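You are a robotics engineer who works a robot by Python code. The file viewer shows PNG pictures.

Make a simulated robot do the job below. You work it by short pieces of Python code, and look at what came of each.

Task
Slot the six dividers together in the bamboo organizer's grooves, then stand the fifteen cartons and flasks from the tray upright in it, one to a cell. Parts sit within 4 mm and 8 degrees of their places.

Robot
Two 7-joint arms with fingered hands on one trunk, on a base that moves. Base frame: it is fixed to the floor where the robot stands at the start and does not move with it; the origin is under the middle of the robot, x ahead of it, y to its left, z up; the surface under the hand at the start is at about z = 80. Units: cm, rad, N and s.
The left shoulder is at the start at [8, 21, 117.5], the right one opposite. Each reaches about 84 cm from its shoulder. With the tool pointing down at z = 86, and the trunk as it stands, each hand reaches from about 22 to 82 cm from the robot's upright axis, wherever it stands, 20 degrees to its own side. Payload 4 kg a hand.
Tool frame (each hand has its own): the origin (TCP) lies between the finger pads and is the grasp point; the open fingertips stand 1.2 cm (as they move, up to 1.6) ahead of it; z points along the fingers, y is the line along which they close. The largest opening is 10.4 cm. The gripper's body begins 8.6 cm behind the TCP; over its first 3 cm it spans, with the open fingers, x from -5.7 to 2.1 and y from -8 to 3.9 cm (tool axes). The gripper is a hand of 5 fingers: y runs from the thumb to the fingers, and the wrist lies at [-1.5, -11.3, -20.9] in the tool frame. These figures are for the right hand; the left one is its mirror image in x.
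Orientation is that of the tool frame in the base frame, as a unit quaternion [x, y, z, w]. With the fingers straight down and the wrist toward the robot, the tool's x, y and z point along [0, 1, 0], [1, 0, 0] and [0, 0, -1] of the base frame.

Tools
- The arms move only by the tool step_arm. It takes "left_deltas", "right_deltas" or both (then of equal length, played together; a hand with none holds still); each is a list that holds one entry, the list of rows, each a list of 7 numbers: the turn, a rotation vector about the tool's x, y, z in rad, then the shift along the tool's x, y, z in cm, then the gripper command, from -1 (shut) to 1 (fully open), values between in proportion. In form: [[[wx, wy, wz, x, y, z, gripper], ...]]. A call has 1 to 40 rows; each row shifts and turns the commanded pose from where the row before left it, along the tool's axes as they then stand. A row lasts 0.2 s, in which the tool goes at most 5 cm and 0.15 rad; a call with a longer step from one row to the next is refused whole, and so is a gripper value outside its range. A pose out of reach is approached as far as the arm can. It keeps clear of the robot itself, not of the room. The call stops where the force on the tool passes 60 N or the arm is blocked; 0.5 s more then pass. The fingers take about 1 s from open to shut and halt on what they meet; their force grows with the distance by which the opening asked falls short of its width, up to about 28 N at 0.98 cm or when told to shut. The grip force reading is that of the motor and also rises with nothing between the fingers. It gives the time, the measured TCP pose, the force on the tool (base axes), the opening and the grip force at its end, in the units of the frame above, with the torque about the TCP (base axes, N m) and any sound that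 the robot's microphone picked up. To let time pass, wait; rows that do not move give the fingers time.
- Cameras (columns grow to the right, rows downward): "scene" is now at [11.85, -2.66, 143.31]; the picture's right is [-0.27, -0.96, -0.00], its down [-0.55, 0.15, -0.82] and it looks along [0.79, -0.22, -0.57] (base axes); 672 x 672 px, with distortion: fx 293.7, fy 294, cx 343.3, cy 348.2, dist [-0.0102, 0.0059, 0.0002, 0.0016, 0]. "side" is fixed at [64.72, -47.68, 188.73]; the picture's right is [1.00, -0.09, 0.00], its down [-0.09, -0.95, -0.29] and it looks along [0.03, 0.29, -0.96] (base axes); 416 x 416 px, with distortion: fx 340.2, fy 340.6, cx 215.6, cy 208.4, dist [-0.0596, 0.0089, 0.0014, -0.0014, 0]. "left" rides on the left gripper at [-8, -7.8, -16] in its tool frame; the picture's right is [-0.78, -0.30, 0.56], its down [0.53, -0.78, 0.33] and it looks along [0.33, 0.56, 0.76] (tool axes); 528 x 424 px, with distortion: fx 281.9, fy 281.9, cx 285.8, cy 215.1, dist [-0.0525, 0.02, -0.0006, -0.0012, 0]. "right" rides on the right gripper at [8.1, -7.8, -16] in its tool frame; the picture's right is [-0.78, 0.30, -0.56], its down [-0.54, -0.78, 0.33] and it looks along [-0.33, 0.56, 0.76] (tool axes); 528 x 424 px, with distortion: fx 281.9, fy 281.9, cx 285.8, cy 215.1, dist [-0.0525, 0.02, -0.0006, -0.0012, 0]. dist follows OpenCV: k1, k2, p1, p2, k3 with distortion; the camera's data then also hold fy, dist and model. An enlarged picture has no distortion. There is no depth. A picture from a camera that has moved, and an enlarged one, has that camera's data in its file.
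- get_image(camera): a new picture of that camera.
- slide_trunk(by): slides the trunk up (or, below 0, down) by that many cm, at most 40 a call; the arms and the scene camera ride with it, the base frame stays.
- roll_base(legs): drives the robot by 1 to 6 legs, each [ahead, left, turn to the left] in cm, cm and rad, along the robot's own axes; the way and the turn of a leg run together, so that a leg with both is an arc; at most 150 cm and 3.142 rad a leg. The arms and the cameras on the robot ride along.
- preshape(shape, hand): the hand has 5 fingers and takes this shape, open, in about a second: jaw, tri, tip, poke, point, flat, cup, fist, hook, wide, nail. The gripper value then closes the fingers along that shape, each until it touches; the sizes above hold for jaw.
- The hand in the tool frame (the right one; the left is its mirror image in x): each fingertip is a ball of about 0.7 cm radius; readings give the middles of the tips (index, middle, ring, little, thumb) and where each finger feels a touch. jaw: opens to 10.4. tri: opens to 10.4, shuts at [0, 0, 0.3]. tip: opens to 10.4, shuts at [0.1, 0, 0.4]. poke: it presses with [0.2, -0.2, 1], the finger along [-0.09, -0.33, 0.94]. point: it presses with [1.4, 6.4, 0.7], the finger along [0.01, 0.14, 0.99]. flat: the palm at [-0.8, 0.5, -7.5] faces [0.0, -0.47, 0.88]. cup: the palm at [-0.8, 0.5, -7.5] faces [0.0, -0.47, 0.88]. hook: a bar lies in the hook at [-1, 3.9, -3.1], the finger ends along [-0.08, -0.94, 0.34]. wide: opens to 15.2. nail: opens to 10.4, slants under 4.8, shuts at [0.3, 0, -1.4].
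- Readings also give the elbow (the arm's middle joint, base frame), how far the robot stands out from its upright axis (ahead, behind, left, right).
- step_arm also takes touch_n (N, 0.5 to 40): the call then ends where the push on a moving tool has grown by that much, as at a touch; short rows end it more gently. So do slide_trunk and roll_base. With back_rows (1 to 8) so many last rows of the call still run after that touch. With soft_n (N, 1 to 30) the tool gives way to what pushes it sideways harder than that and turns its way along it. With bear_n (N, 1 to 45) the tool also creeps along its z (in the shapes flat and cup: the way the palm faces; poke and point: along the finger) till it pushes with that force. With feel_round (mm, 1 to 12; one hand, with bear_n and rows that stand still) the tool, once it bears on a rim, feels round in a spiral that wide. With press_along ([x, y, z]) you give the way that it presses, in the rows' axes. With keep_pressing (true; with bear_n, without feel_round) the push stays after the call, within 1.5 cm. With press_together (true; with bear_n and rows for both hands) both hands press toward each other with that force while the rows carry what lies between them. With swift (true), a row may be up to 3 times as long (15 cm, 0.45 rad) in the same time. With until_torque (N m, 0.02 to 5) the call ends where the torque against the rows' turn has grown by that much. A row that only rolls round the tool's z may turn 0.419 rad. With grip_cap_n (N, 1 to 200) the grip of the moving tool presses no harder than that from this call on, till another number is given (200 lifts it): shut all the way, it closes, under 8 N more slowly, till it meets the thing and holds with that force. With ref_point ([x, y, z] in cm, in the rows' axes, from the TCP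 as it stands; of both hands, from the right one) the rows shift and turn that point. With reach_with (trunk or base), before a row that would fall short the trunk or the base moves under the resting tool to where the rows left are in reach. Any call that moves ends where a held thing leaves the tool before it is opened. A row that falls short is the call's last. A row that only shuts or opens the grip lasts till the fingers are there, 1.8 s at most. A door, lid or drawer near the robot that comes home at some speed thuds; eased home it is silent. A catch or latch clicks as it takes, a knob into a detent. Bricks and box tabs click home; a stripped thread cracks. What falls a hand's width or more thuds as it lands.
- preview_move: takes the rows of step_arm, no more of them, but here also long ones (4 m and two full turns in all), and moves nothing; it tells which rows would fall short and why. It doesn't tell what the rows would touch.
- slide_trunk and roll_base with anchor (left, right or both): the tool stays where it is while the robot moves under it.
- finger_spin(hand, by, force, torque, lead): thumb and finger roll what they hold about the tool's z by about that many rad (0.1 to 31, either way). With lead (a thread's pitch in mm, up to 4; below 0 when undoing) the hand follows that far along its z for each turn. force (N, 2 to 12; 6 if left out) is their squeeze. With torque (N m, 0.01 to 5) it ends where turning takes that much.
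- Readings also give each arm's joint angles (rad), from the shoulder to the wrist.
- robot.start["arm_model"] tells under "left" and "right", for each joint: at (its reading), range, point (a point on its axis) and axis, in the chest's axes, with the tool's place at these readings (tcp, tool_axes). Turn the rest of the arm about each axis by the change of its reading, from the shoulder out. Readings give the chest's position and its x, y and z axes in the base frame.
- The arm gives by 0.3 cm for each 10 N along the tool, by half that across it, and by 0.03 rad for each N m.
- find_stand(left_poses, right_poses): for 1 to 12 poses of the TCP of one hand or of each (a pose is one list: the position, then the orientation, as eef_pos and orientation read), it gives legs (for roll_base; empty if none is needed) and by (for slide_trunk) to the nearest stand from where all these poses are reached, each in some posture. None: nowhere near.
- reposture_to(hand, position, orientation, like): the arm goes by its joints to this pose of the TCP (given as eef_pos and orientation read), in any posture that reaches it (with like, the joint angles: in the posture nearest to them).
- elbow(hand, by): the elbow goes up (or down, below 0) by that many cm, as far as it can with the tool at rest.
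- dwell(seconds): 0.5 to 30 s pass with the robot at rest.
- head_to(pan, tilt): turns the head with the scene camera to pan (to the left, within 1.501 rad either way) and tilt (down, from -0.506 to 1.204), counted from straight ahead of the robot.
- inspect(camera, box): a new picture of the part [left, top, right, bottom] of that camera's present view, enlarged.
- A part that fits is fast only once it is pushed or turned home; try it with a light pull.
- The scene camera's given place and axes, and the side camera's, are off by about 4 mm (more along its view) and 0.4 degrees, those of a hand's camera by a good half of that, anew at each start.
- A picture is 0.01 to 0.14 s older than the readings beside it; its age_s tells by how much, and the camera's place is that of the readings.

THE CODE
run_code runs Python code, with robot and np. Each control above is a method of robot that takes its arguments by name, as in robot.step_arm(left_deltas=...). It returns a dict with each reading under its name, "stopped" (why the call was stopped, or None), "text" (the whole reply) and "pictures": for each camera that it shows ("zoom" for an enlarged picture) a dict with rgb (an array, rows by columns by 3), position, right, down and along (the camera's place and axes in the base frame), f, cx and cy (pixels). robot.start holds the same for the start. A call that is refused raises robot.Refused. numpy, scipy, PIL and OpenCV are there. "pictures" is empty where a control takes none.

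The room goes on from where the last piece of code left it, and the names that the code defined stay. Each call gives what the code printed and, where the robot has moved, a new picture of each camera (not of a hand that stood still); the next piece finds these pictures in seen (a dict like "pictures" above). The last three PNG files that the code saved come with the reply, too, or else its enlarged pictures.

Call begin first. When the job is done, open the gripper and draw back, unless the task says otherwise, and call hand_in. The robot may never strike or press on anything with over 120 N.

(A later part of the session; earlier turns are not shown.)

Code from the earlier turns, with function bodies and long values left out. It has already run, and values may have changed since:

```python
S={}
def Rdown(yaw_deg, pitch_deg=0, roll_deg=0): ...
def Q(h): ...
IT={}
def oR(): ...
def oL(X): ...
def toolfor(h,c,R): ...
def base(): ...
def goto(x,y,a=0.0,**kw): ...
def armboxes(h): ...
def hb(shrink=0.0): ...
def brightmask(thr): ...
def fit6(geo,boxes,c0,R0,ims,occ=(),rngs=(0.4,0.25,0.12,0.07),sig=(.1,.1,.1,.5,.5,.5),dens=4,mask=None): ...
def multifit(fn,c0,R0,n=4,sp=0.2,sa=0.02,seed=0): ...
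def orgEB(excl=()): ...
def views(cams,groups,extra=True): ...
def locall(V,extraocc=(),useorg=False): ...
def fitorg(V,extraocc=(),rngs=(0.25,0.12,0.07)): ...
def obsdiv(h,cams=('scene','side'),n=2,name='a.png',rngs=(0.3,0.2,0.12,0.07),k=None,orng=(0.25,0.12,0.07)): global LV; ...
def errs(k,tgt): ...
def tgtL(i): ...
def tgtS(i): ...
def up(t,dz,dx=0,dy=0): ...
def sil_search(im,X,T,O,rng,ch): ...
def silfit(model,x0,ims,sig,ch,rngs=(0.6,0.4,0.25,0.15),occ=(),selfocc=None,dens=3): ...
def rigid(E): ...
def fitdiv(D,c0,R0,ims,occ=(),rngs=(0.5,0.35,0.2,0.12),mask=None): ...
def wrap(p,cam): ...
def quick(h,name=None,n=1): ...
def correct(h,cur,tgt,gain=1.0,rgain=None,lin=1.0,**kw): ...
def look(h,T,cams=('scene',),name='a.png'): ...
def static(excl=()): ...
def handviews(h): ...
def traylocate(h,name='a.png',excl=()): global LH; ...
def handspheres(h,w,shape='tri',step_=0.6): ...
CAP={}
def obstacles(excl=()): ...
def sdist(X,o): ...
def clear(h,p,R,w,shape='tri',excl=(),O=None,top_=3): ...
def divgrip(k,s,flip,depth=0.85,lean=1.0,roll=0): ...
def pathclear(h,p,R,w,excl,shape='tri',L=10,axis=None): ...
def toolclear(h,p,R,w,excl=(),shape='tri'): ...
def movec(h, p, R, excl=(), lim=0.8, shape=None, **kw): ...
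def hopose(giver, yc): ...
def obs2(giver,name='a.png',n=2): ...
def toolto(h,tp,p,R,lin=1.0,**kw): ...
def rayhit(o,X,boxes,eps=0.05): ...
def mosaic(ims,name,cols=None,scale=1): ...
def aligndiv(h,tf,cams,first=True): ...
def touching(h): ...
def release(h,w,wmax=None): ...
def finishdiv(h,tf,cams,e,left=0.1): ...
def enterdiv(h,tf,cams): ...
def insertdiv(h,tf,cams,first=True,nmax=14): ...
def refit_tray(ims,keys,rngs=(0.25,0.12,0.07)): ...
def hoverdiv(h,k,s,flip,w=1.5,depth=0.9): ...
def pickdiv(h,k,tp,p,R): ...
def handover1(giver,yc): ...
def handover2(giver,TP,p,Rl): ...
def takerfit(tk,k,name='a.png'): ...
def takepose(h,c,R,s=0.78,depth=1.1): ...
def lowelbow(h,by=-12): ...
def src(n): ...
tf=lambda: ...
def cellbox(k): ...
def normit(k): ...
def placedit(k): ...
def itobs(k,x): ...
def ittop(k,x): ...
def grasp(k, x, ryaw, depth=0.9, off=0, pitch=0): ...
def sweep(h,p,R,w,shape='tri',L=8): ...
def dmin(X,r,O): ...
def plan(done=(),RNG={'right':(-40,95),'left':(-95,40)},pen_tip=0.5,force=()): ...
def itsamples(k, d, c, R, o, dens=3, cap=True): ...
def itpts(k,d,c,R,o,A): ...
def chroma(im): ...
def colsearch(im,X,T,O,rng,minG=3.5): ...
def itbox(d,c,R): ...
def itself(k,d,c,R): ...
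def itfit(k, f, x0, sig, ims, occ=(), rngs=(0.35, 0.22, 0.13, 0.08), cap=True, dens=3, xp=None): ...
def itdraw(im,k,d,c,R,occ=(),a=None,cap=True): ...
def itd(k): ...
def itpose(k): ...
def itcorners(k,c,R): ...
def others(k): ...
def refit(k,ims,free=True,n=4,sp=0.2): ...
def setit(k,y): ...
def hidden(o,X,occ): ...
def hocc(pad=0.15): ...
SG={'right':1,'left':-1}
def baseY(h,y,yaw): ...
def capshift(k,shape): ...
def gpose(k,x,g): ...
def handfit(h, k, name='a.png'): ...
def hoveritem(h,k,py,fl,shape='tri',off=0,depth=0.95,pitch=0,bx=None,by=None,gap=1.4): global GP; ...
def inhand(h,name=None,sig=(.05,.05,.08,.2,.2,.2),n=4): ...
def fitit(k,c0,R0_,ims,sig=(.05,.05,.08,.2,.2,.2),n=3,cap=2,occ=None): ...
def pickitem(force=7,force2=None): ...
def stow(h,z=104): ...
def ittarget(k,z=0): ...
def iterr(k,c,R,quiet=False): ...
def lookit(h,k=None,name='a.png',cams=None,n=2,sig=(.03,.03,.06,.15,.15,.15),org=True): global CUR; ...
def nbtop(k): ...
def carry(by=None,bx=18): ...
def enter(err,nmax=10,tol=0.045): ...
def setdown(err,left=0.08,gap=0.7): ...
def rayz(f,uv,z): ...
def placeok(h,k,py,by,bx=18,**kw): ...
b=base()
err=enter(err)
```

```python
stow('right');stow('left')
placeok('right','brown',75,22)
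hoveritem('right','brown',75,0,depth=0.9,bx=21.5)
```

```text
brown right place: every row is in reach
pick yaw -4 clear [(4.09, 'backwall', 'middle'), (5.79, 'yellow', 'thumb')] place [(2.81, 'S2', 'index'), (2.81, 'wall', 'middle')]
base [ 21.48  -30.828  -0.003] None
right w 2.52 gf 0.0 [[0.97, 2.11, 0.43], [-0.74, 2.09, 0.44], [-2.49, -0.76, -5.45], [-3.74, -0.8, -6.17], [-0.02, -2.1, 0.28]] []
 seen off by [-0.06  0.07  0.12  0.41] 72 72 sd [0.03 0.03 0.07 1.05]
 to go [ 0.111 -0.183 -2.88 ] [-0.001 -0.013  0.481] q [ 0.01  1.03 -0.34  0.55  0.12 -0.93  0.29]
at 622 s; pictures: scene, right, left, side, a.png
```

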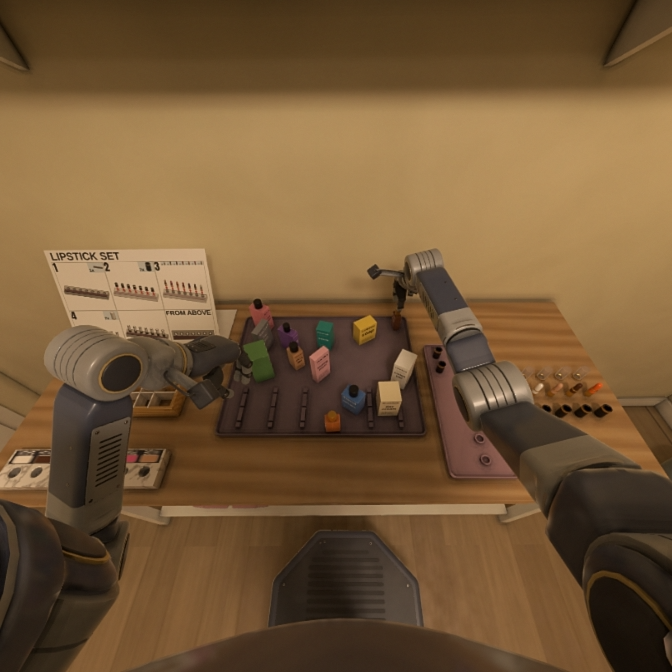

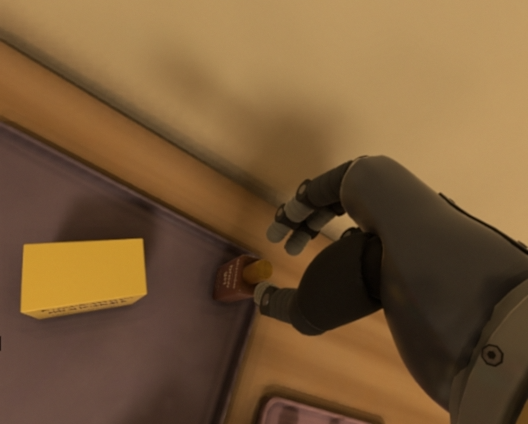

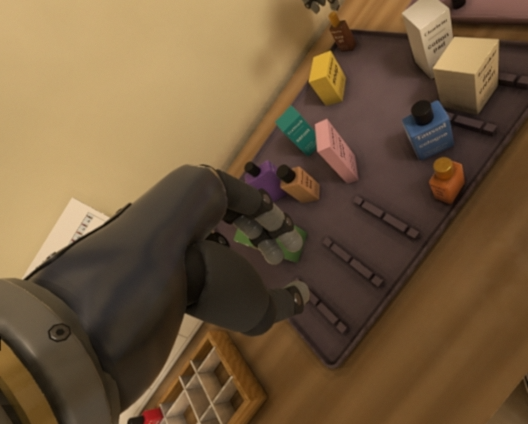

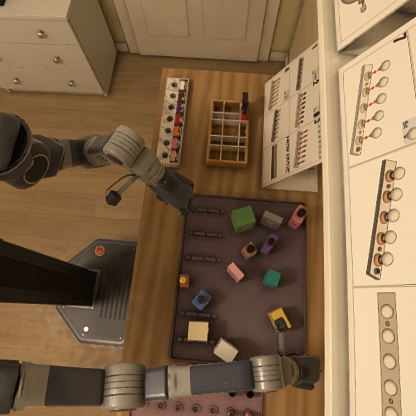

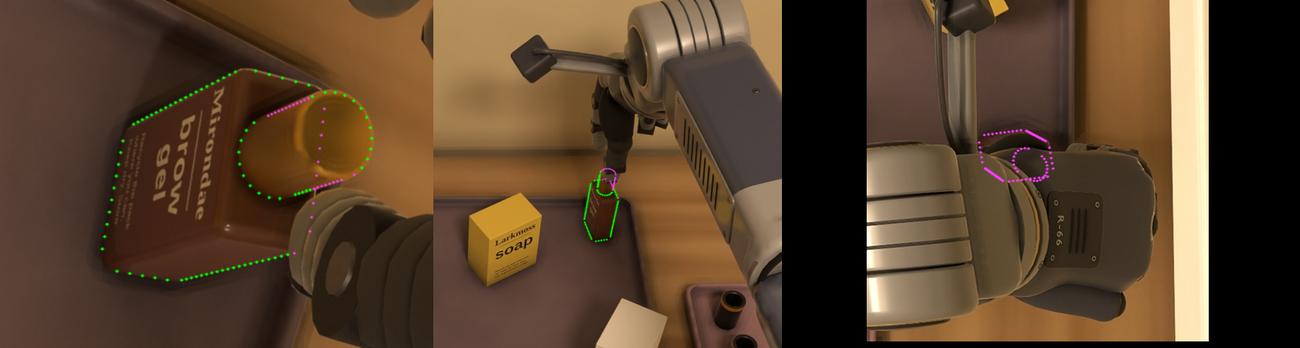

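```python
def held3(h,shape=None):
    t=S.get(h+'_touch');shape=shape or S[h+'_shape']
    return t is not None and t[0] is not None and t[4] is not None and (shape=='tip' or t[1] is not None)
def pickgo(force=7.5,**kw):
    pickitem(force)
    if not held3(GP['h']): raise RuntimeError('not all fingers touch')
    return enter(carry(**kw))
err=pickgo(7.5)
```

```text
right p [ 95.275 -46.807  88.15 ] yaw -3.6 z [-0.     0.003 -1.   ] F [-0.9, 1.6, -0.7] w 2.52 gf 0.1 stop None 
right w 0.63 gf 5.3 [[0.91, 0.96, 0.37], [-0.92, 1.03, 0.37], [-2.54, -0.71, -6.3], [-3.56, -0.74, -6.83], [-0.01, -1.32, 0.33]] [('right_touch', [[0.51, 0.54, 0.48], [-0.55, 0.59, 0.43], None, None, [0.0, -0.67, 0.39]])]
right p [ 95.456 -46.623  90.68 ] yaw -3.8 z [ 0.003  0.    -1.   ] F [0.1, -0.1, -0.6] w 0.63 gf 5.1 stop None 
right w 0.63 gf 5.1 [[0.91, 0.96, 0.37], [-0.92, 1.03, 0.37], [-2.52, -0.47, -6.4], [-3.71, -0.58, -6.9], [-0.01, -1.32, 0.33]] [('right_touch', [[0.46, 0.57, 0.36], [-0.58, 0.5, 0.37], None, None, [-0.02, -0.68, 0.35]])]
 in hand [0.05 0.15 7.47] slip [ 0.05  0.01 -0.05] [0.1 0.7 6.2] 50 53 gf 5.1
base [18.025 21.588 -0.004] None
right w 0.62 gf 5.2 [[0.84, 0.9, 0.51], [-0.92, 1.03, 0.37], [-2.39, -0.4, -6.58], [-3.68, -0.63, -6.96], [0.02, -1.32, 0.27]] [('right_touch', [[0.41, 0.6, 0.45], [-0.6, 0.7, 0.41], None, None, [-0.05, -0.67, 0.31]])]
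 in hand [-0.27 -0.05  7.43] slip [-0.32 -0.2  -0.03] [ 1.1 -2.3  2.1] 49 53 gf 5.2
q [ 0.02  0.94 -0.4   0.78  0.96 -1.45 -1.2 ]
organizer at [71.911 24.352  0.62 ] moved [-0.015 -0.008 -0.048] 1339 1748
 slip [0.18 0.02 0.05] [ 0.1  1.4 -0.9] 136 175 ['right 52/55', 'scene 50/60', 'left 34/57'] sd [0.2 0.2 1. ]
  bottom off [-0.1   0.02  4.6 ] rot [0.4 1.3 0.8] margin [0.01 0.1 ]
 slip [ 0.01 -0.    0.02] [-0.   0.1  0.5] 122 162 ['right 46/50', 'scene 42/56', 'left 34/56'] sd [0.2 0.3 1. ]
  bottom off [-0.04 -0.05  4.11] rot [-0.2  0.1 -0.5] margin [0.08 0.07]
  ( right on organizer edges) {'nmap': 6, 'nedge': 810, 'med': 0.0098, 'sd': array([0.007, 0.009, 0.013])}
 slip [-0.01 -0.02 -0.02] [ 0.2 -0.3  1.5] 111 133 ['right 39/41', 'scene 40/49', 'left 32/43'] sd [0.3 0.5 1.3]
  bottom off [-0.05  0.06  2.81] rot [ 0.1  0.1 -1.6] margin [0.04 0.05]
at 639 s; pictures: scene, right, left, side, a.png
```

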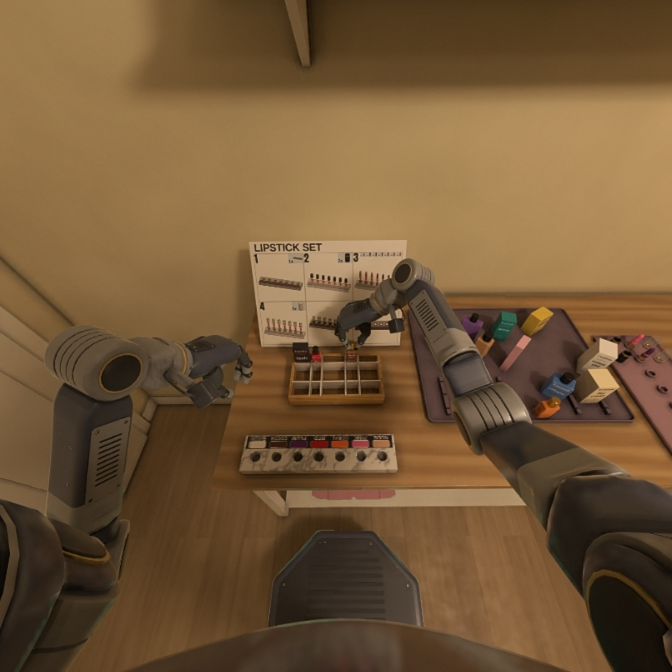

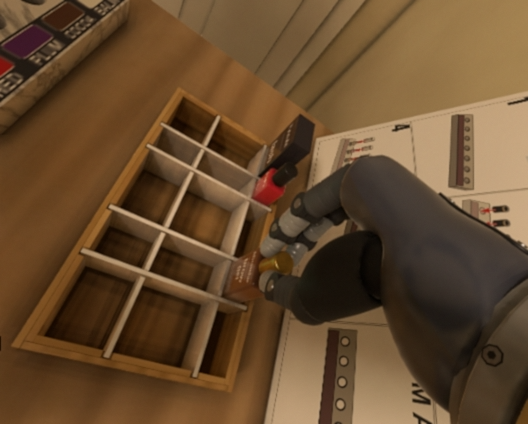

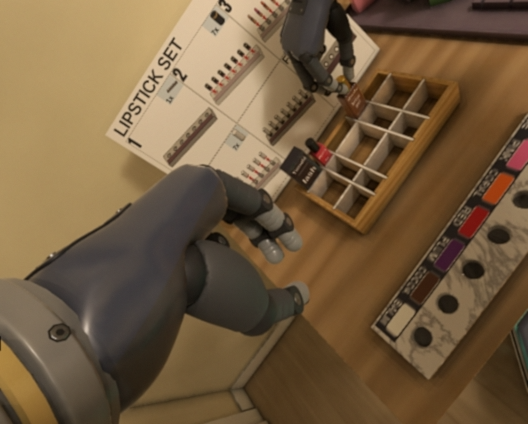

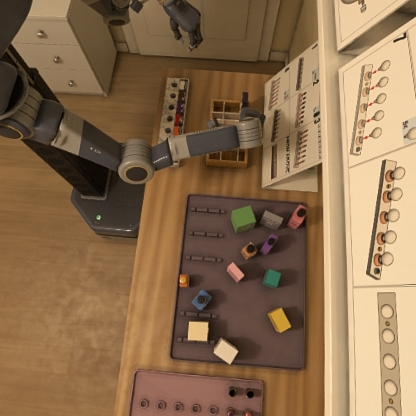

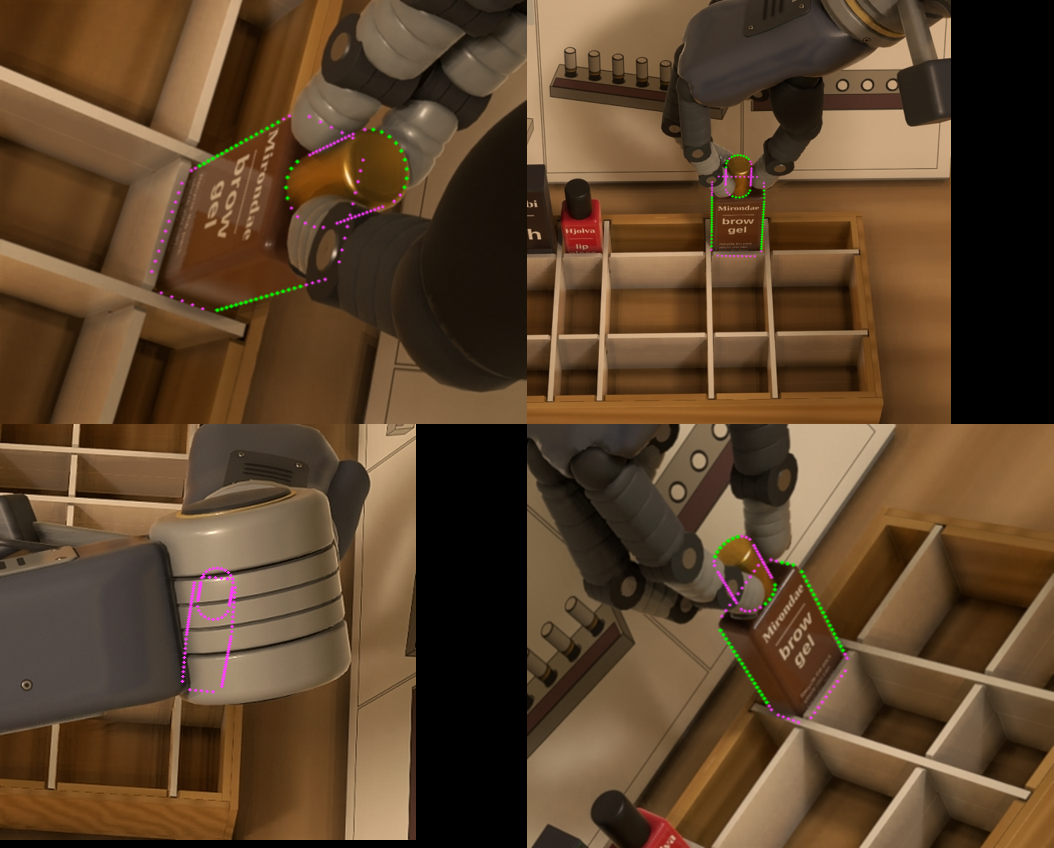

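```python
setdown(err)
import shutil;shutil.copy('a.png','b.png')
stow('right');b=base();movec('left',[b[0]+38,b[1]+26,104],Rdown(-40),quiet=True)
placeok('right','grey',0,38,roll=-8)
hoveritem('right','grey',0,0,depth=1.0,roll=-8,bx=21.5,by=2)
```

```text
right p [76.837 20.159 88.5  ] yaw 84.6 z [-0.005  0.028 -1.   ] F [1.2, -0.4, 0.7] w 0.6 gf 4.9 stop None 
right w 1.83 gf 0.0 [[0.9, 1.7, 0.49], [-0.93, 1.74, 0.41], [-2.39, -0.66, -5.51], [-3.77, -0.84, -6.19], [0.02, -1.9, 0.25]] []
right p [76.757 20.033 91.56 ] yaw 84.6 z [-0.003  0.026 -1.   ] F [0.0, 0.8, -0.4] w 1.83 gf 0.1 stop None 
  ( right on organizer edges) {'nmap': 7, 'nedge': 806, 'med': 0.009, 'sd': array([0.007, 0.009, 0.012])}
 fit 110 148 ['right 31/35', 'scene 48/68', 'left 31/44']
  bottom off [-0.05 -0.04  0.06] rot [-0.6  0.2 -0.4] margin [0.08 0.09]
grey right place: every row is in reach
pick yaw 69 clear [(1.77, 'purple', 'thumb'), (2.78, 'green', 'thumb')] place [(2.55, 'red', 'index'), (2.8, 'redcap', 'index')]
base [21.155  2.339  0.001] None
right w 2.95 gf 0.0 [[0.84, 2.33, 0.5], [-0.87, 2.26, 0.4], [-2.39, -0.66, -5.51], [-3.77, -0.84, -6.19], [-0.05, -2.42, 0.29]] []
 seen off by [-0.03  0.07 -0.09  0.38] 99 103 sd [0.04 0.02 0.06 0.26]
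 to go [-0.057  0.101 -2.87 ] [0.031 0.108 0.306] q [ 0.11  0.95 -0.36  0.75  0.82 -1.26 -1.18]
at 655 s; pictures: scene, right, left, side, b.png, a.png
```

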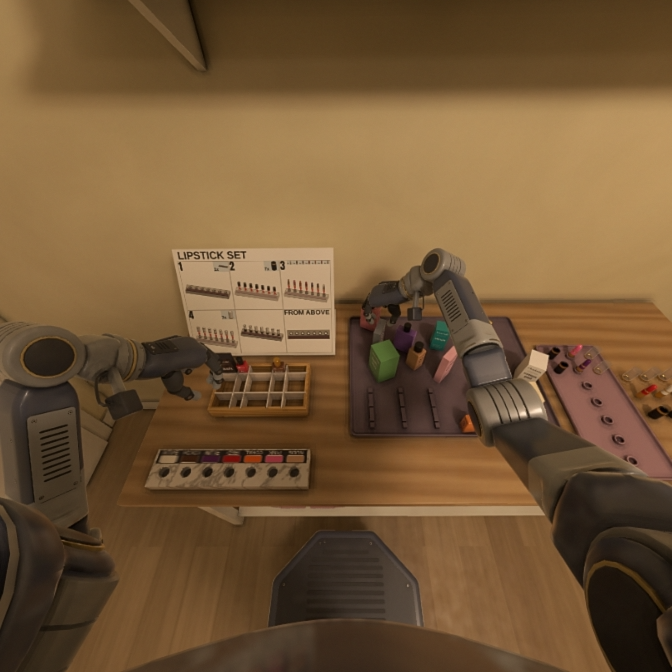

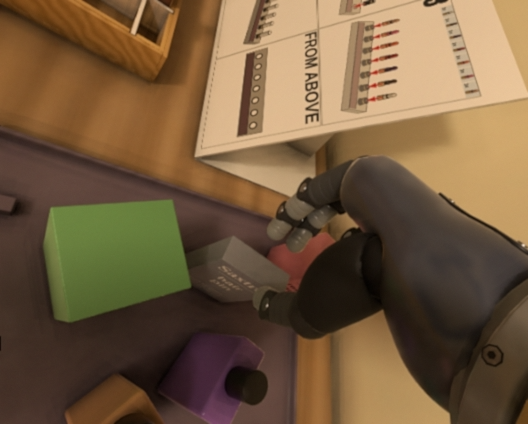

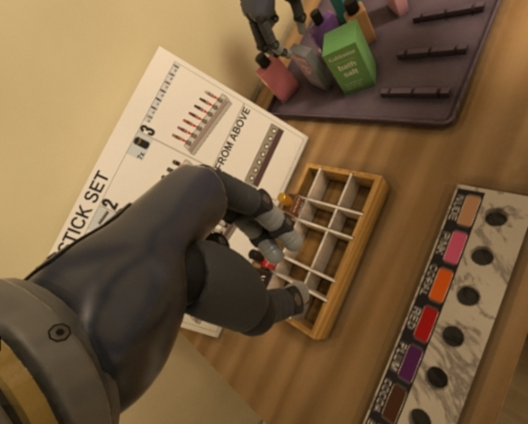

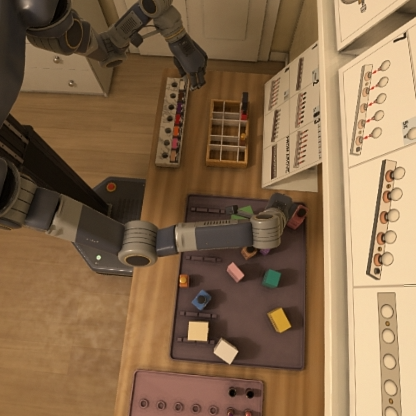

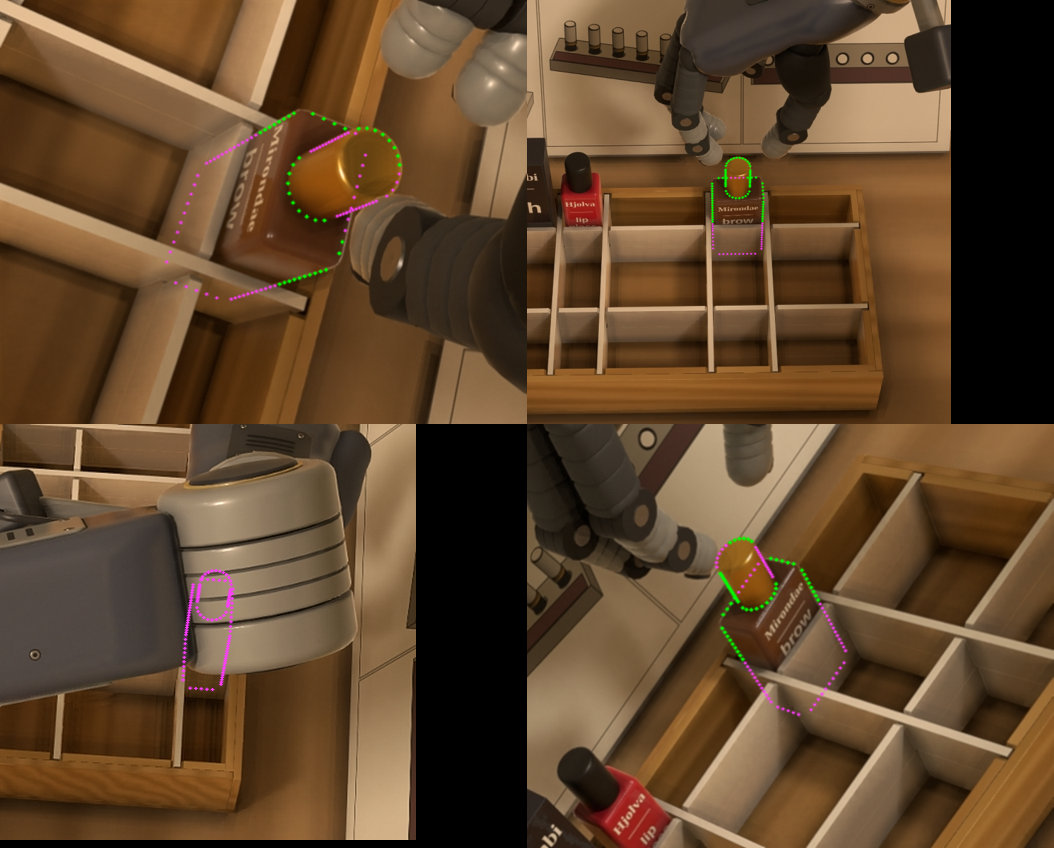

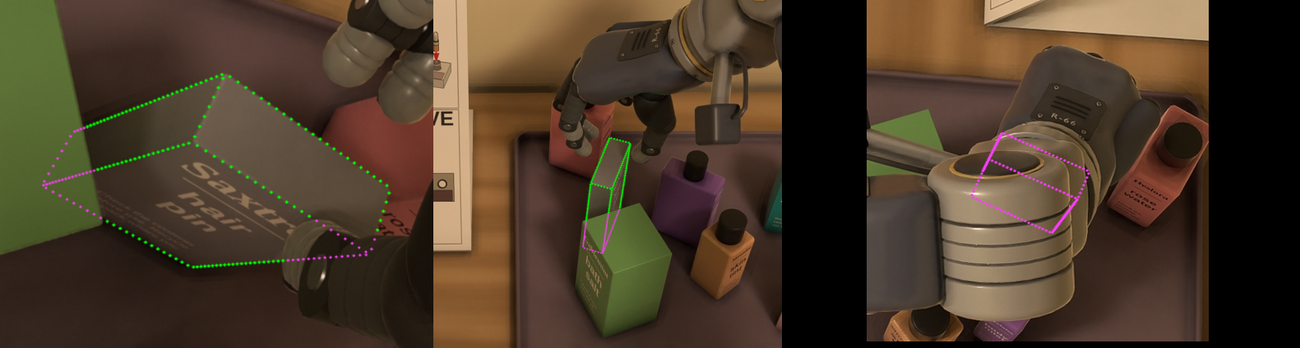

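```python
IT['grey'][4]=5.83
err=pickgo(7.5)
```

```text
right p [87.407 -7.191 89.36 ] yaw 69.4 z [ 0.13  -0.048 -0.99 ] F [-0.7, -0.5, 0.5] w 2.95 gf 0.1 stop None 
right w 1.62 gf 6.7 [[0.9, 1.28, 0.43], [-0.97, 1.45, 0.3], [-2.47, -0.51, -6.52], [-3.68, -0.62, -6.97], [0.0, -1.66, 0.32]] [('right_touch', [[0.96, 0.84, 0.37], [-0.9, 0.87, 0.32], None, None, [0.01, -1.08, 0.33]])]
right p [87.291 -7.11  91.81 ] yaw 69.3 z [ 0.13  -0.048 -0.99 ] F [-0.5, 0.1, -0.3] w 1.62 gf 7.3 stop None 
right w 1.62 gf 7.3 [[0.9, 1.42, 0.47], [-0.97, 1.45, 0.3], [-2.47, -0.51, -6.52], [-3.72, -0.51, -6.96], [0.0, -1.66, 0.32]] [('right_touch', [[0.88, 0.85, 0.4], [-0.87, 0.93, 0.34], None, None, [-0.01, -1.12, 0.3]])]
 in hand [ 0.8  -0.1   8.72] slip [-0.36 -0.1   0.09] [ 0.2 -2.2 -2.6] 96 104 gf 7.3
base [18.218 37.656 -0.001] None
right w 1.65 gf 7.8 [[0.92, 1.27, 0.33], [-0.89, 1.39, 0.37], [-2.49, -0.36, -6.55], [-3.73, -0.49, -7.0], [-0.01, -1.74, 0.26]] [('right_touch', [[0.9, 0.75, 0.38], [-0.85, 0.89, 0.41], None, None, [-0.04, -1.08, 0.22]])]
 in hand [ 1.   -0.25  8.69] slip [ 0.2  -0.14 -0.03] [0.7 1.3 1.1] 107 114 gf 7.8
q [ 0.06  0.67 -0.43  1.52 -0.07 -1.55  0.32]
organizer at [71.927 24.362  0.678] moved [0.007 0.01  0.042] 832 1082
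 slip [ 0.02 -0.02 -0.05] [ 0.   0.  -0.2] 246 273 ['right 106/110', 'scene 82/91', 'side 58/66'] sd [0.1 0.1 0.2]
  bottom off [ 0.08 -0.2   9.86] rot [-0.4  0.1  0.2] margin [ 0.05 -0.08]
 slip [0.   0.01 0.03] [ 0.   0.1 -0. ] 248 271 ['right 107/111', 'scene 78/91', 'side 63/67'] sd [0.1 0.1 0.2]
  bottom off [ 0.11 -0.    9.48] rot [ 0.2 -0.4  0.2] margin [0.02 0.11]
 slip [0.01 0.07 0.06] [-0.6  0.3 -1.2] 315 359 ['right 97/105', 'scene 74/84', 'side 58/60', 'left 86/103'] sd [0.1 0.1 0.2]
  bottom off [0.03 0.08 5.41] rot [ 0.4 -0.5  1. ] margin [0.05 0.02]
 slip [ 0.    0.   -0.01] [-0.  0.  0.] 313 353 ['right 96/101', 'scene 75/82', 'side 53/56', 'left 89/107'] sd [0.1 0.1 0.2]
  bottom off [ 0.06 -0.12  4.2 ] rot [-0.2  0.   0.2] margin [ 0.07 -0.01]
 slip [-0.    0.01  0.  ] [-0. -0. -0.] 284 347 ['right 95/98', 'scene 75/80', 'side 29/58', 'left 85/105'] sd [0.2 0.1 0.2]
  bottom off [-0.03  0.03  4.02] rot [ 0.2 -0.  -0.3] margin [0.08 0.08]
 slip [ 0.   -0.06 -0.02] [ 0.6 -0.1  0.8] 183 245 ['right 67/71', 'scene 47/56', 'side 10/30', 'left 59/80'] sd [0.2 0.3 0.2]
  bottom off [-0.13  0.09  2.76] rot [ 0.1  0.6 -0.7] margin [-0.03  0.02]
at 674 s; pictures: scene, right, left, side, a.png
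```

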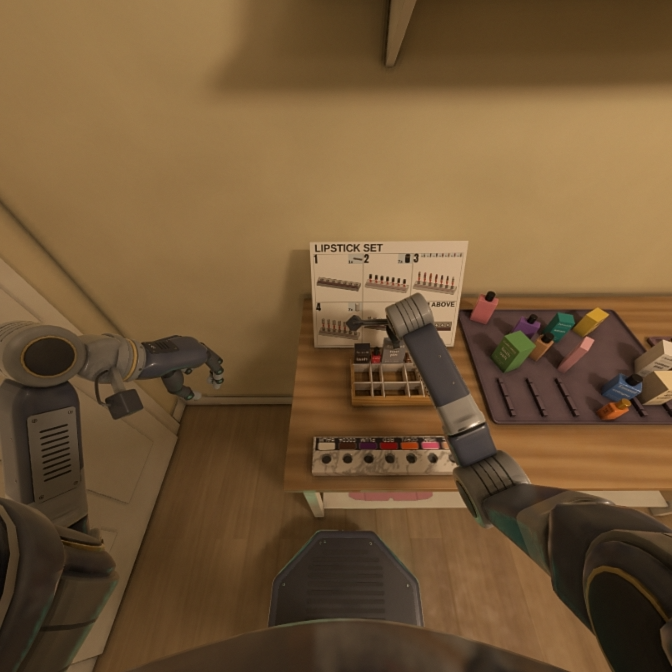

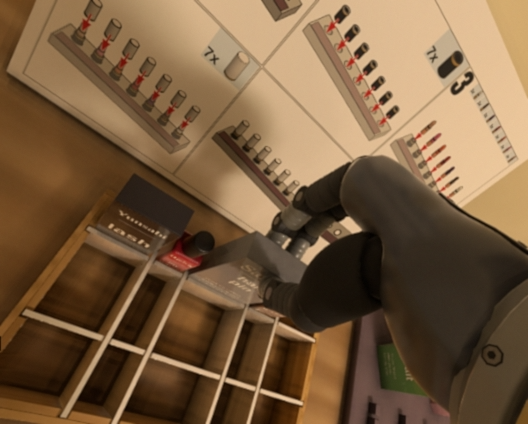

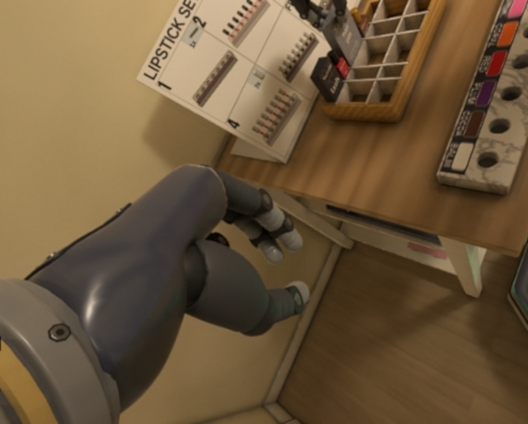

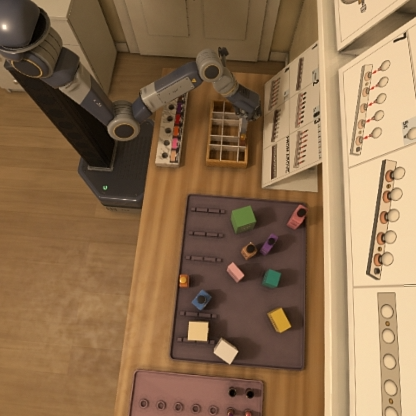

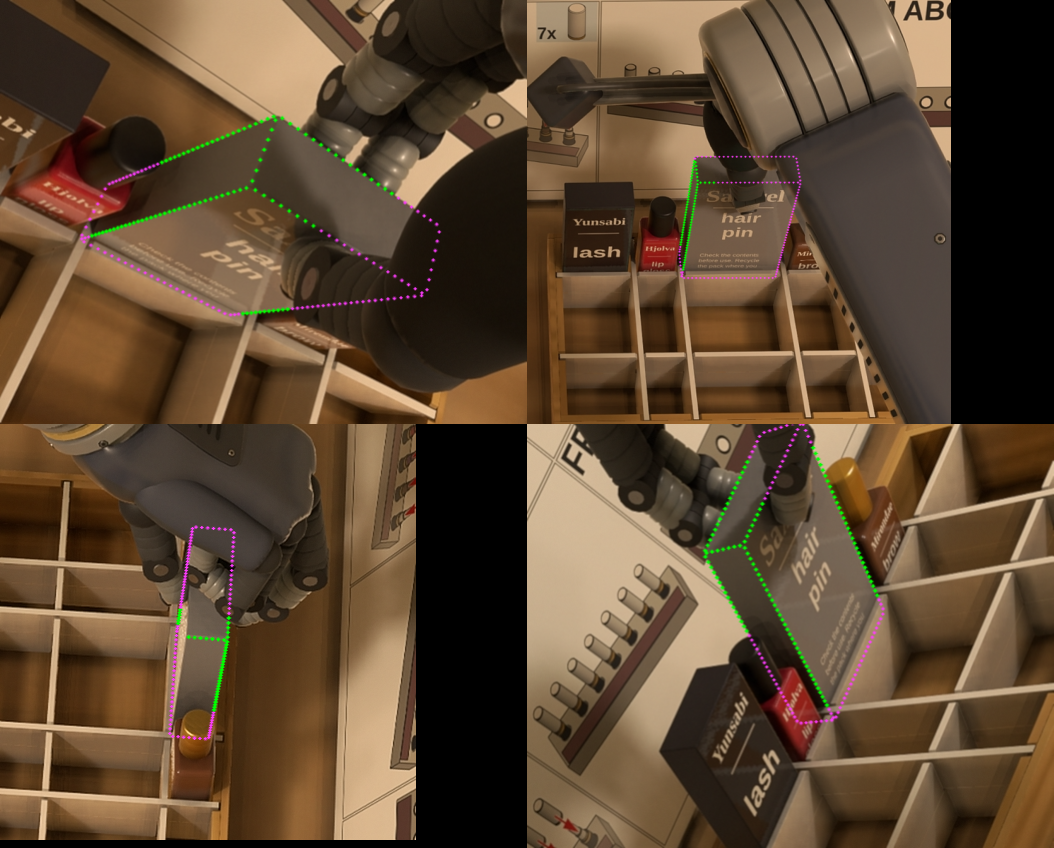

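```python
setdown(err)
stow('right');stow('left')
def options(k,shape='tri',**kw):
    out=[]
    for h in('left','right'):
        for py in (range(-90,91,15) if k in CAP else(-90,0,90)):
            for fl in(0,180):
                ty=(IT[k][2]+py+fl+180)%360-180
                if not(-45<=SG[h]*py<=95 and -45<=SG[h]*ty<=95): continue
                g=dict(dict(ryaw=py+fl,depth=.95,off=0,pitch=0,shape=shape,roll=0),**kw);p,R,w=gpose(k,IT[k],g);c1=clear(h,p,R,w+1.3,shape,(k,))[0]
                p,R,w=gpose(k,placedit(k),dict(g,ryaw=py));c2=clear(h,p,R,w+.7,shape,(k,))[0];print(k,h,py,fl,'pick yaw %.0f'%ty,c1,c2)
options('tan');options('blue');options('orange')
```

```text
right p [76.945 25.418 89.56 ] yaw -1.5 z [ 0.015 -0.129 -0.992] F [0.1, -0.3, -0.2] w 1.65 gf 7.6 stop None 
right w 2.71 gf 0.0 [[0.9, 2.05, 0.38], [-0.85, 2.05, 0.41], [-2.51, -0.73, -5.58], [-3.55, -0.88, -6.2], [-0.04, -2.09, 0.31]] []
right p [76.871 25.435 92.78 ] yaw -1.6 z [ 0.017 -0.13  -0.991] F [0.1, 0.0, -0.2] w 2.71 gf 0.1 stop None 
 fit 179 228 ['right 57/63', 'scene 44/49', 'side 27/39', 'left 51/69']
  bottom off [-0.06  0.11 -0.03] rot [ 0.1  0.3 -0.1] margin [0.07 0.01]
tan left -90 0 pick yaw -50 (1.72, 'purple', 'middle') (3.77, 'S4', 'index')
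tan left -75 0 pick yaw -35 (1.09, 'purple', 'middle') (3.78, 'S4', 'middle')
tan left -60 0 pick yaw -20 (0.43, 'purple', 'middle') (3.78, 'S4', 'index')
tan left -45 0 pick yaw -5 (-0.06, 'purple', 'middle') (3.78, 'S4', 'index')
tan left -30 0 pick yaw 10 (0.18, 'purplecap', 'middle') (3.78, 'S4', 'index')
tan left -15 0 pick yaw 25 (0.28, 'purple', 'index') (3.79, 'S4', 'index')
tan left 0 0 pick yaw 40 (0.32, 'purple', 'index') (3.47, 'grey', 'middle')
tan right -45 0 pick yaw -5 (0.22, 'purple', 'index') (3.78, 'S4', 'middle')
tan right -30 0 pick yaw 10 (0.47, 'purple', 'middle') (3.78, 'S4', 'middle')
tan right -15 0 pick yaw 25 (-0.02, 'purple', 'middle') (3.79, 'S4', 'middle')
tan right 0 0 pick yaw 40 (0.19, 'purple', 'middle') (3.8, 'L2', 'index')
tan right 15 0 pick yaw 55 (0.84, 'purple', 'middle') (3.66, 'grey', 'middle')
tan right 30 0 pick yaw 70 (1.48, 'purple', 'middle') (3.48, 'grey', 'middle')
tan right 45 0 pick yaw 85 (1.89, 'purplecap', 'ring') (3.77, 'S2', 'index')
blue left -45 0 pick yaw -80 (1.88, 'cream', 'middle') (3.39, 'L2', 'middle')
blue left -30 0 pick yaw -65 (2.19, 'cream', 'index') (3.39, 'L2', 'middle')
blue left -15 0 pick yaw -50 (2.41, 'cream', 'index') (3.39, 'L2', 'middle')
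blue left 0 0 pick yaw -35 (2.85, 'cream', 'index') (3.39, 'L2', 'middle')
blue left 15 0 pick yaw -20 (3.46, 'orangecap', 'thumb') (3.39, 'L2', 'index')
blue left 30 0 pick yaw -5 (3.84, 'orange', 'thumb') (3.39, 'L2', 'index')
blue left 45 0 pick yaw 10 (4.35, 'orange', 'thumb') (3.39, 'L2', 'index')
blue right 0 0 pick yaw -35 (2.52, 'cream', 'middle') (3.39, 'L2', 'index')
blue right 15 0 pick yaw -20 (3.34, 'orangecap', 'thumb') (3.39, 'L2', 'middle')
blue right 30 0 pick yaw -5 (3.84, 'orange', 'thumb') (3.39, 'L2', 'middle')
blue right 45 0 pick yaw 10 (4.27, 'cream', 'little') (3.39, 'L2', 'middle')
blue right 60 0 pick yaw 25 (4.19, 'cream', 'thumb') (3.38, 'S4', 'index')
blue right 75 0 pick yaw 40 (3.45, 'cream', 'thumb') (3.38, 'S4', 'index')
blue right 90 0 pick yaw 55 (2.83, 'cream', 'thumb') (3.4, 'S4', 'index')
orange left -90 0 pick yaw 5 (2.41, 'blue', 'index') (1.91, 'S3', 'middle')
orange left -75 0 pick yaw 20 (2.86, 'blue', 'index') (1.9, 'S3', 'middle')
orange left -60 0 pick yaw 35 (3.53, 'blue', 'index') (1.9, 'S3', 'middle')
orange left 0 180 pick yaw -85 (2.26, 'blue', 'middle') (1.91, 'L2', 'middle')
orange left 15 180 pick yaw -70 (1.65, 'bluecap', 'middle') (1.88, 'S1', 'middle')
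orange left 30 180 pick yaw -55 (1.22, 'bluecap', 'middle') (1.89, 'S1', 'middle')
orange left 45 180 pick yaw -40 (1.49, 'bluecap', 'middle') (1.91, 'L2', 'index')
orange right -45 0 pick yaw 50 (2.81, 'bluecap', 'little') (1.91, 'L2', 'index')
orange right -30 0 pick yaw 65 (3.12, 'bluecap', 'little') (1.9, 'S3', 'middle')
orange right -15 0 pick yaw 80 (3.67, 'bluecap', 'little') (1.9, 'S3', 'middle')
orange right 45 180 pick yaw -40 (1.4, 'bluecap', 'middle') (1.91, 'L2', 'middle')
orange right 60 180 pick yaw -25 (1.24, 'bluecap', 'middle') (1.88, 'S1', 'middle')
orange right 75 180 pick yaw -10 (1.66, 'blue', 'middle') (1.88, 'S1', 'middle')
orange right 90 180 pick yaw 5 (1.97, 'blue', 'middle') (1.9, 'S1', 'middle')
at 682 s; pictures: scene, right, left, side, a.png
```

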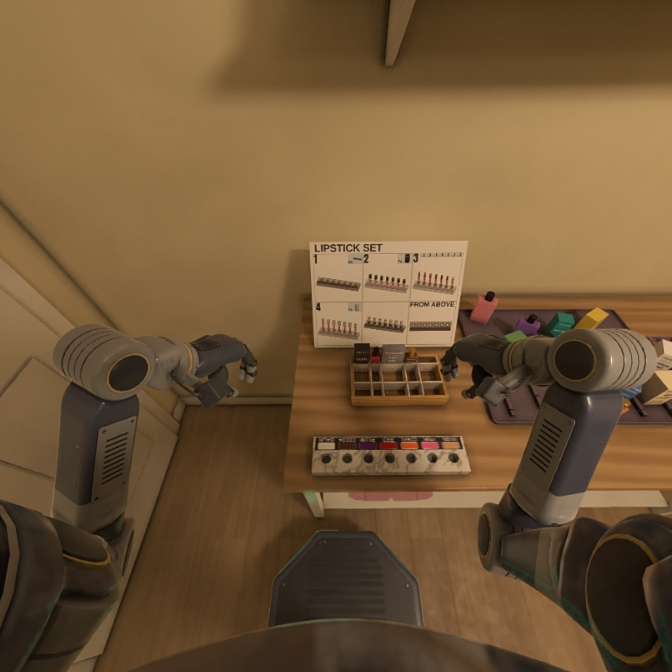

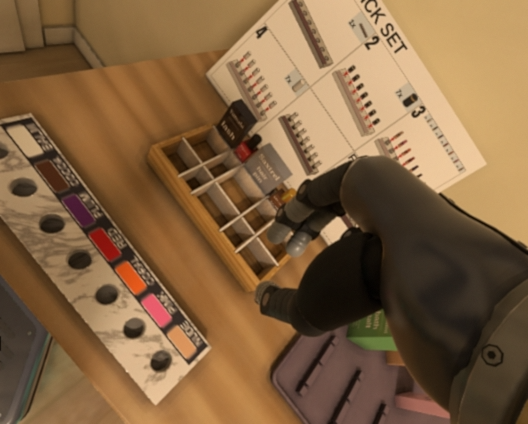

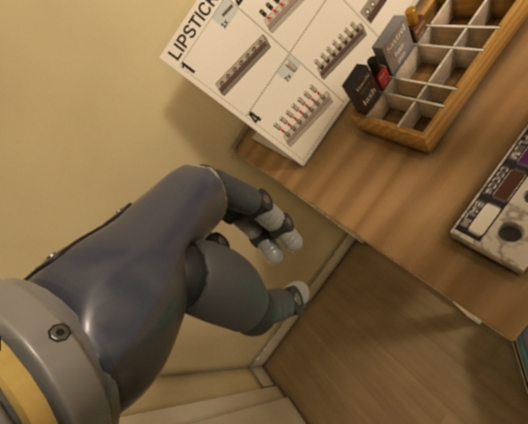

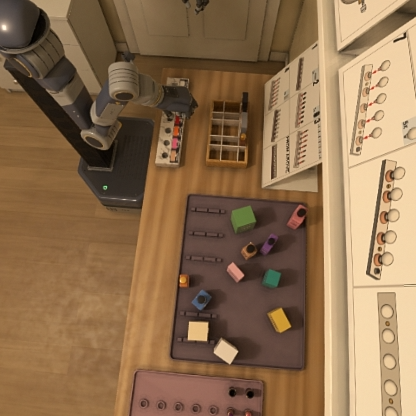

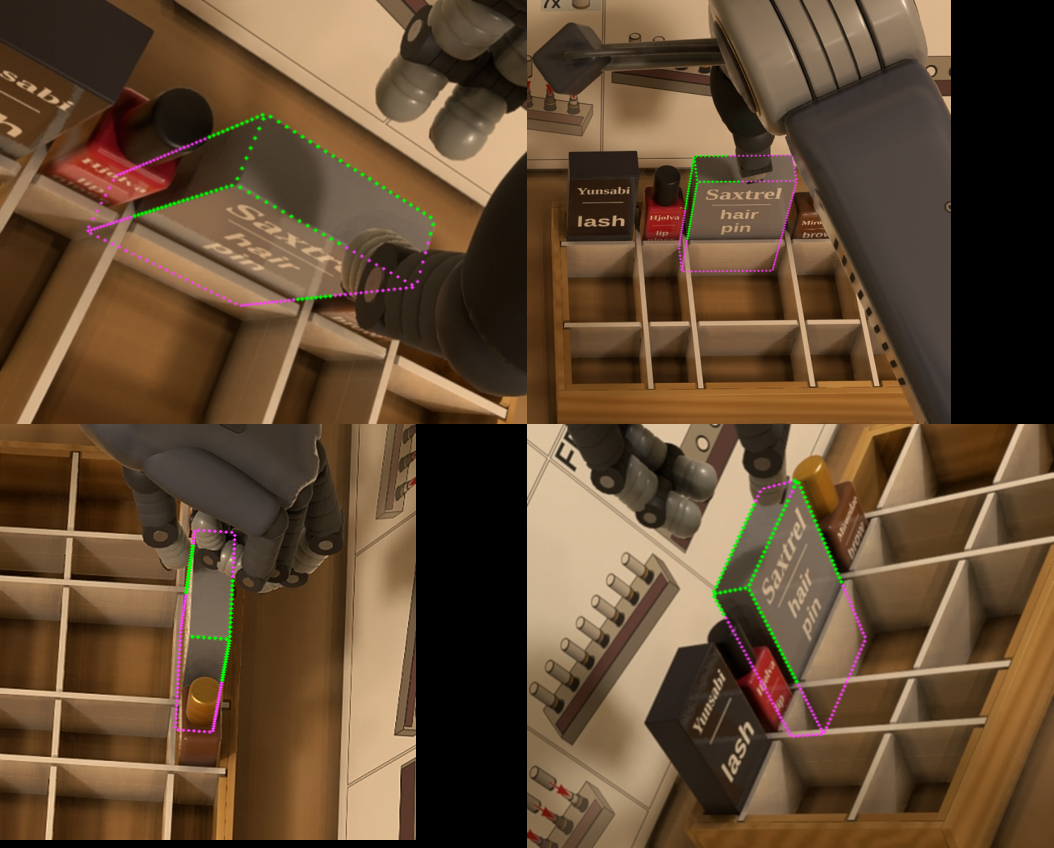

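```python
hoveritem('right','tan',45,0,depth=0.95,bx=20,by=-10)
```

```text
pick yaw 85 clear [(1.89, 'purplecap', 'ring'), (2.15, 'purple', 'middle')] place [(3.77, 'S2', 'index'), (3.8, 'L2', 'middle')]
base [20.026 -9.395 -0.002] None
right w 3.57 gf 0.0 [[0.92, 2.55, 0.4], [-0.93, 2.55, 0.37], [-2.51, -0.69, -5.53], [-3.55, -0.88, -6.2], [-0.01, -2.56, 0.34]] []
 seen off by [-0.08 -0.01  0.09  0.13] 103 105 sd [0.02 0.02 0.06 0.44]
 to go [-0.248  0.092 -3.017] [0.273 0.222 0.137] q [ 0.08  0.99 -0.33  0.68  0.9  -1.49 -1.36]
at 689 s; pictures: scene, right, left, side, a.png
```

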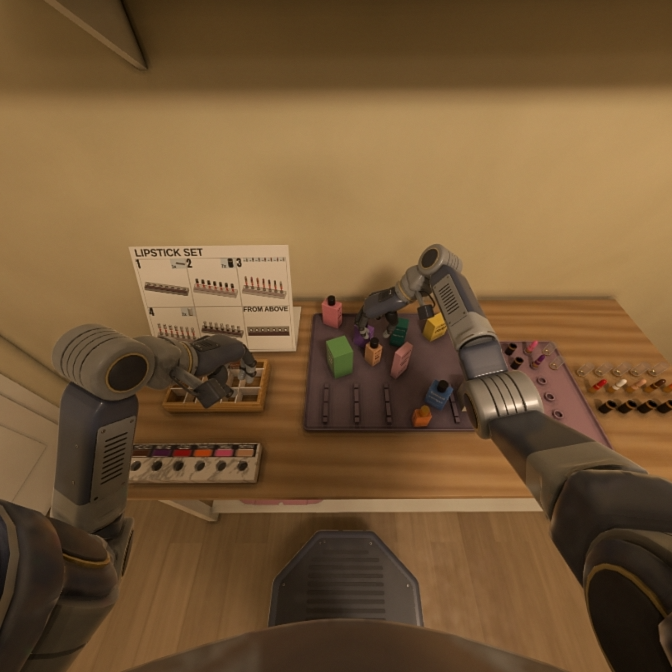

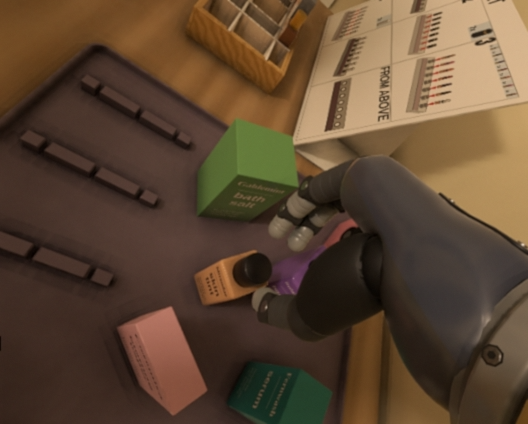

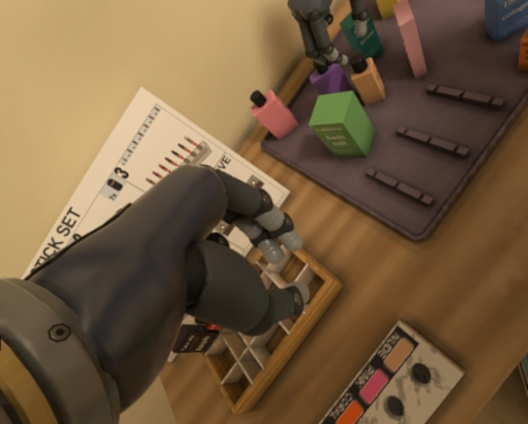

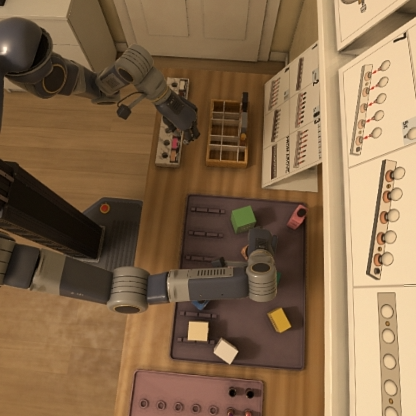

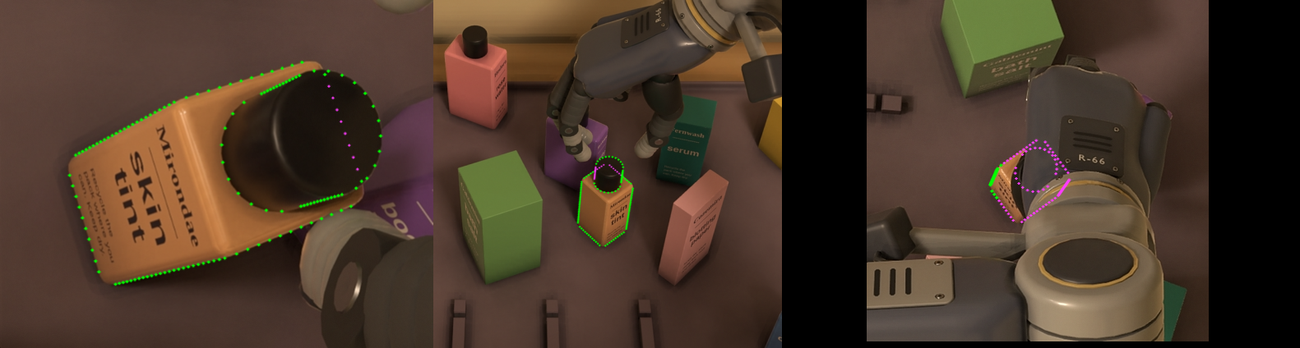

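```python
err=pickgo(7.8)
```

```text
right p [ 81.039 -17.321  89.22 ] yaw 84.8 z [ 0.  0. -1.] F [-0.2, 0.3, -0.2] w 3.57 gf 0.0 stop None 
right w 1.9 gf 6.9 [[0.91, 1.32, 0.39], [-0.89, 1.4, 0.39], [-2.5, -0.68, -6.4], [-3.56, -0.67, -6.96], [0.01, -1.83, 0.18]] [('right_touch', [[0.56, 1.02, 0.43], [-0.63, 1.02, 0.38], None, None, [0.0, -1.22, 0.28]])]
right p [ 81.213 -17.331  91.7  ] yaw 84.7 z [ 0.  0. -1.] F [-0.3, 0.2, -1.1] w 1.68 gf 8.1 stop None 
right w 1.68 gf 8.1 [[0.91, 1.32, 0.39], [-0.89, 1.4, 0.39], [-2.51, -0.39, -6.47], [-3.73, -0.64, -7.06], [0.02, -1.88, 0.32]] [('right_touch', [[0.63, 1.06, 0.41], [-0.63, 1.13, 0.44], None, None, [0.0, -1.21, 0.27]])]
 in hand [ 0.01 -0.01  8.5 ] slip [ 0.01 -0.11  0.01] [0.3 0.1 1.5] 68 69 gf 8.1
base [17.842 26.602  0.005] None
right w 1.68 gf 7.9 [[0.91, 1.32, 0.39], [-0.89, 1.4, 0.39], [-2.51, -0.39, -6.47], [-3.73, -0.64, -7.06], [0.03, -1.68, 0.31]] [('right_touch', [[0.63, 0.97, 0.46], [-0.68, 1.1, 0.35], None, None, [0.0, -1.2, 0.29]])]
 in hand [-0.04 -0.04  8.56] slip [-0.05 -0.03  0.05] [ 0.4 -0.3 -0.1] 68 74 gf 7.9
q [ 0.14  0.41 -0.38  1.67  0.49 -1.47 -0.48]
organizer at [71.928 24.349  0.642] moved [ 0.004 -0.009 -0.053] 1124 1406
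 slip [0.02 0.   0.03] [ 0.   0.2 -0.1] 198 237 ['right 68/70', 'scene 42/43', 'side 28/49', 'left 60/74'] sd [0.1 0.2 0.4]
  bottom off [ 0.04 -0.03  4.68] rot [ 0.2 -0.   0.3] margin [0.07 0.08]
 slip [-0.04  0.01 -0.01] [-0.1 -0.4  0.2] 166 182 ['right 58/62', 'scene 26/27', 'side 33/38', 'left 49/54'] sd [0.2 0.3 0.4]
  bottom off [ 0.05 -0.02  2.79] rot [-0.1 -0.3 -0.5] margin [0.06 0.08]
at 704 s; pictures: scene, right, left, side, a.png
```

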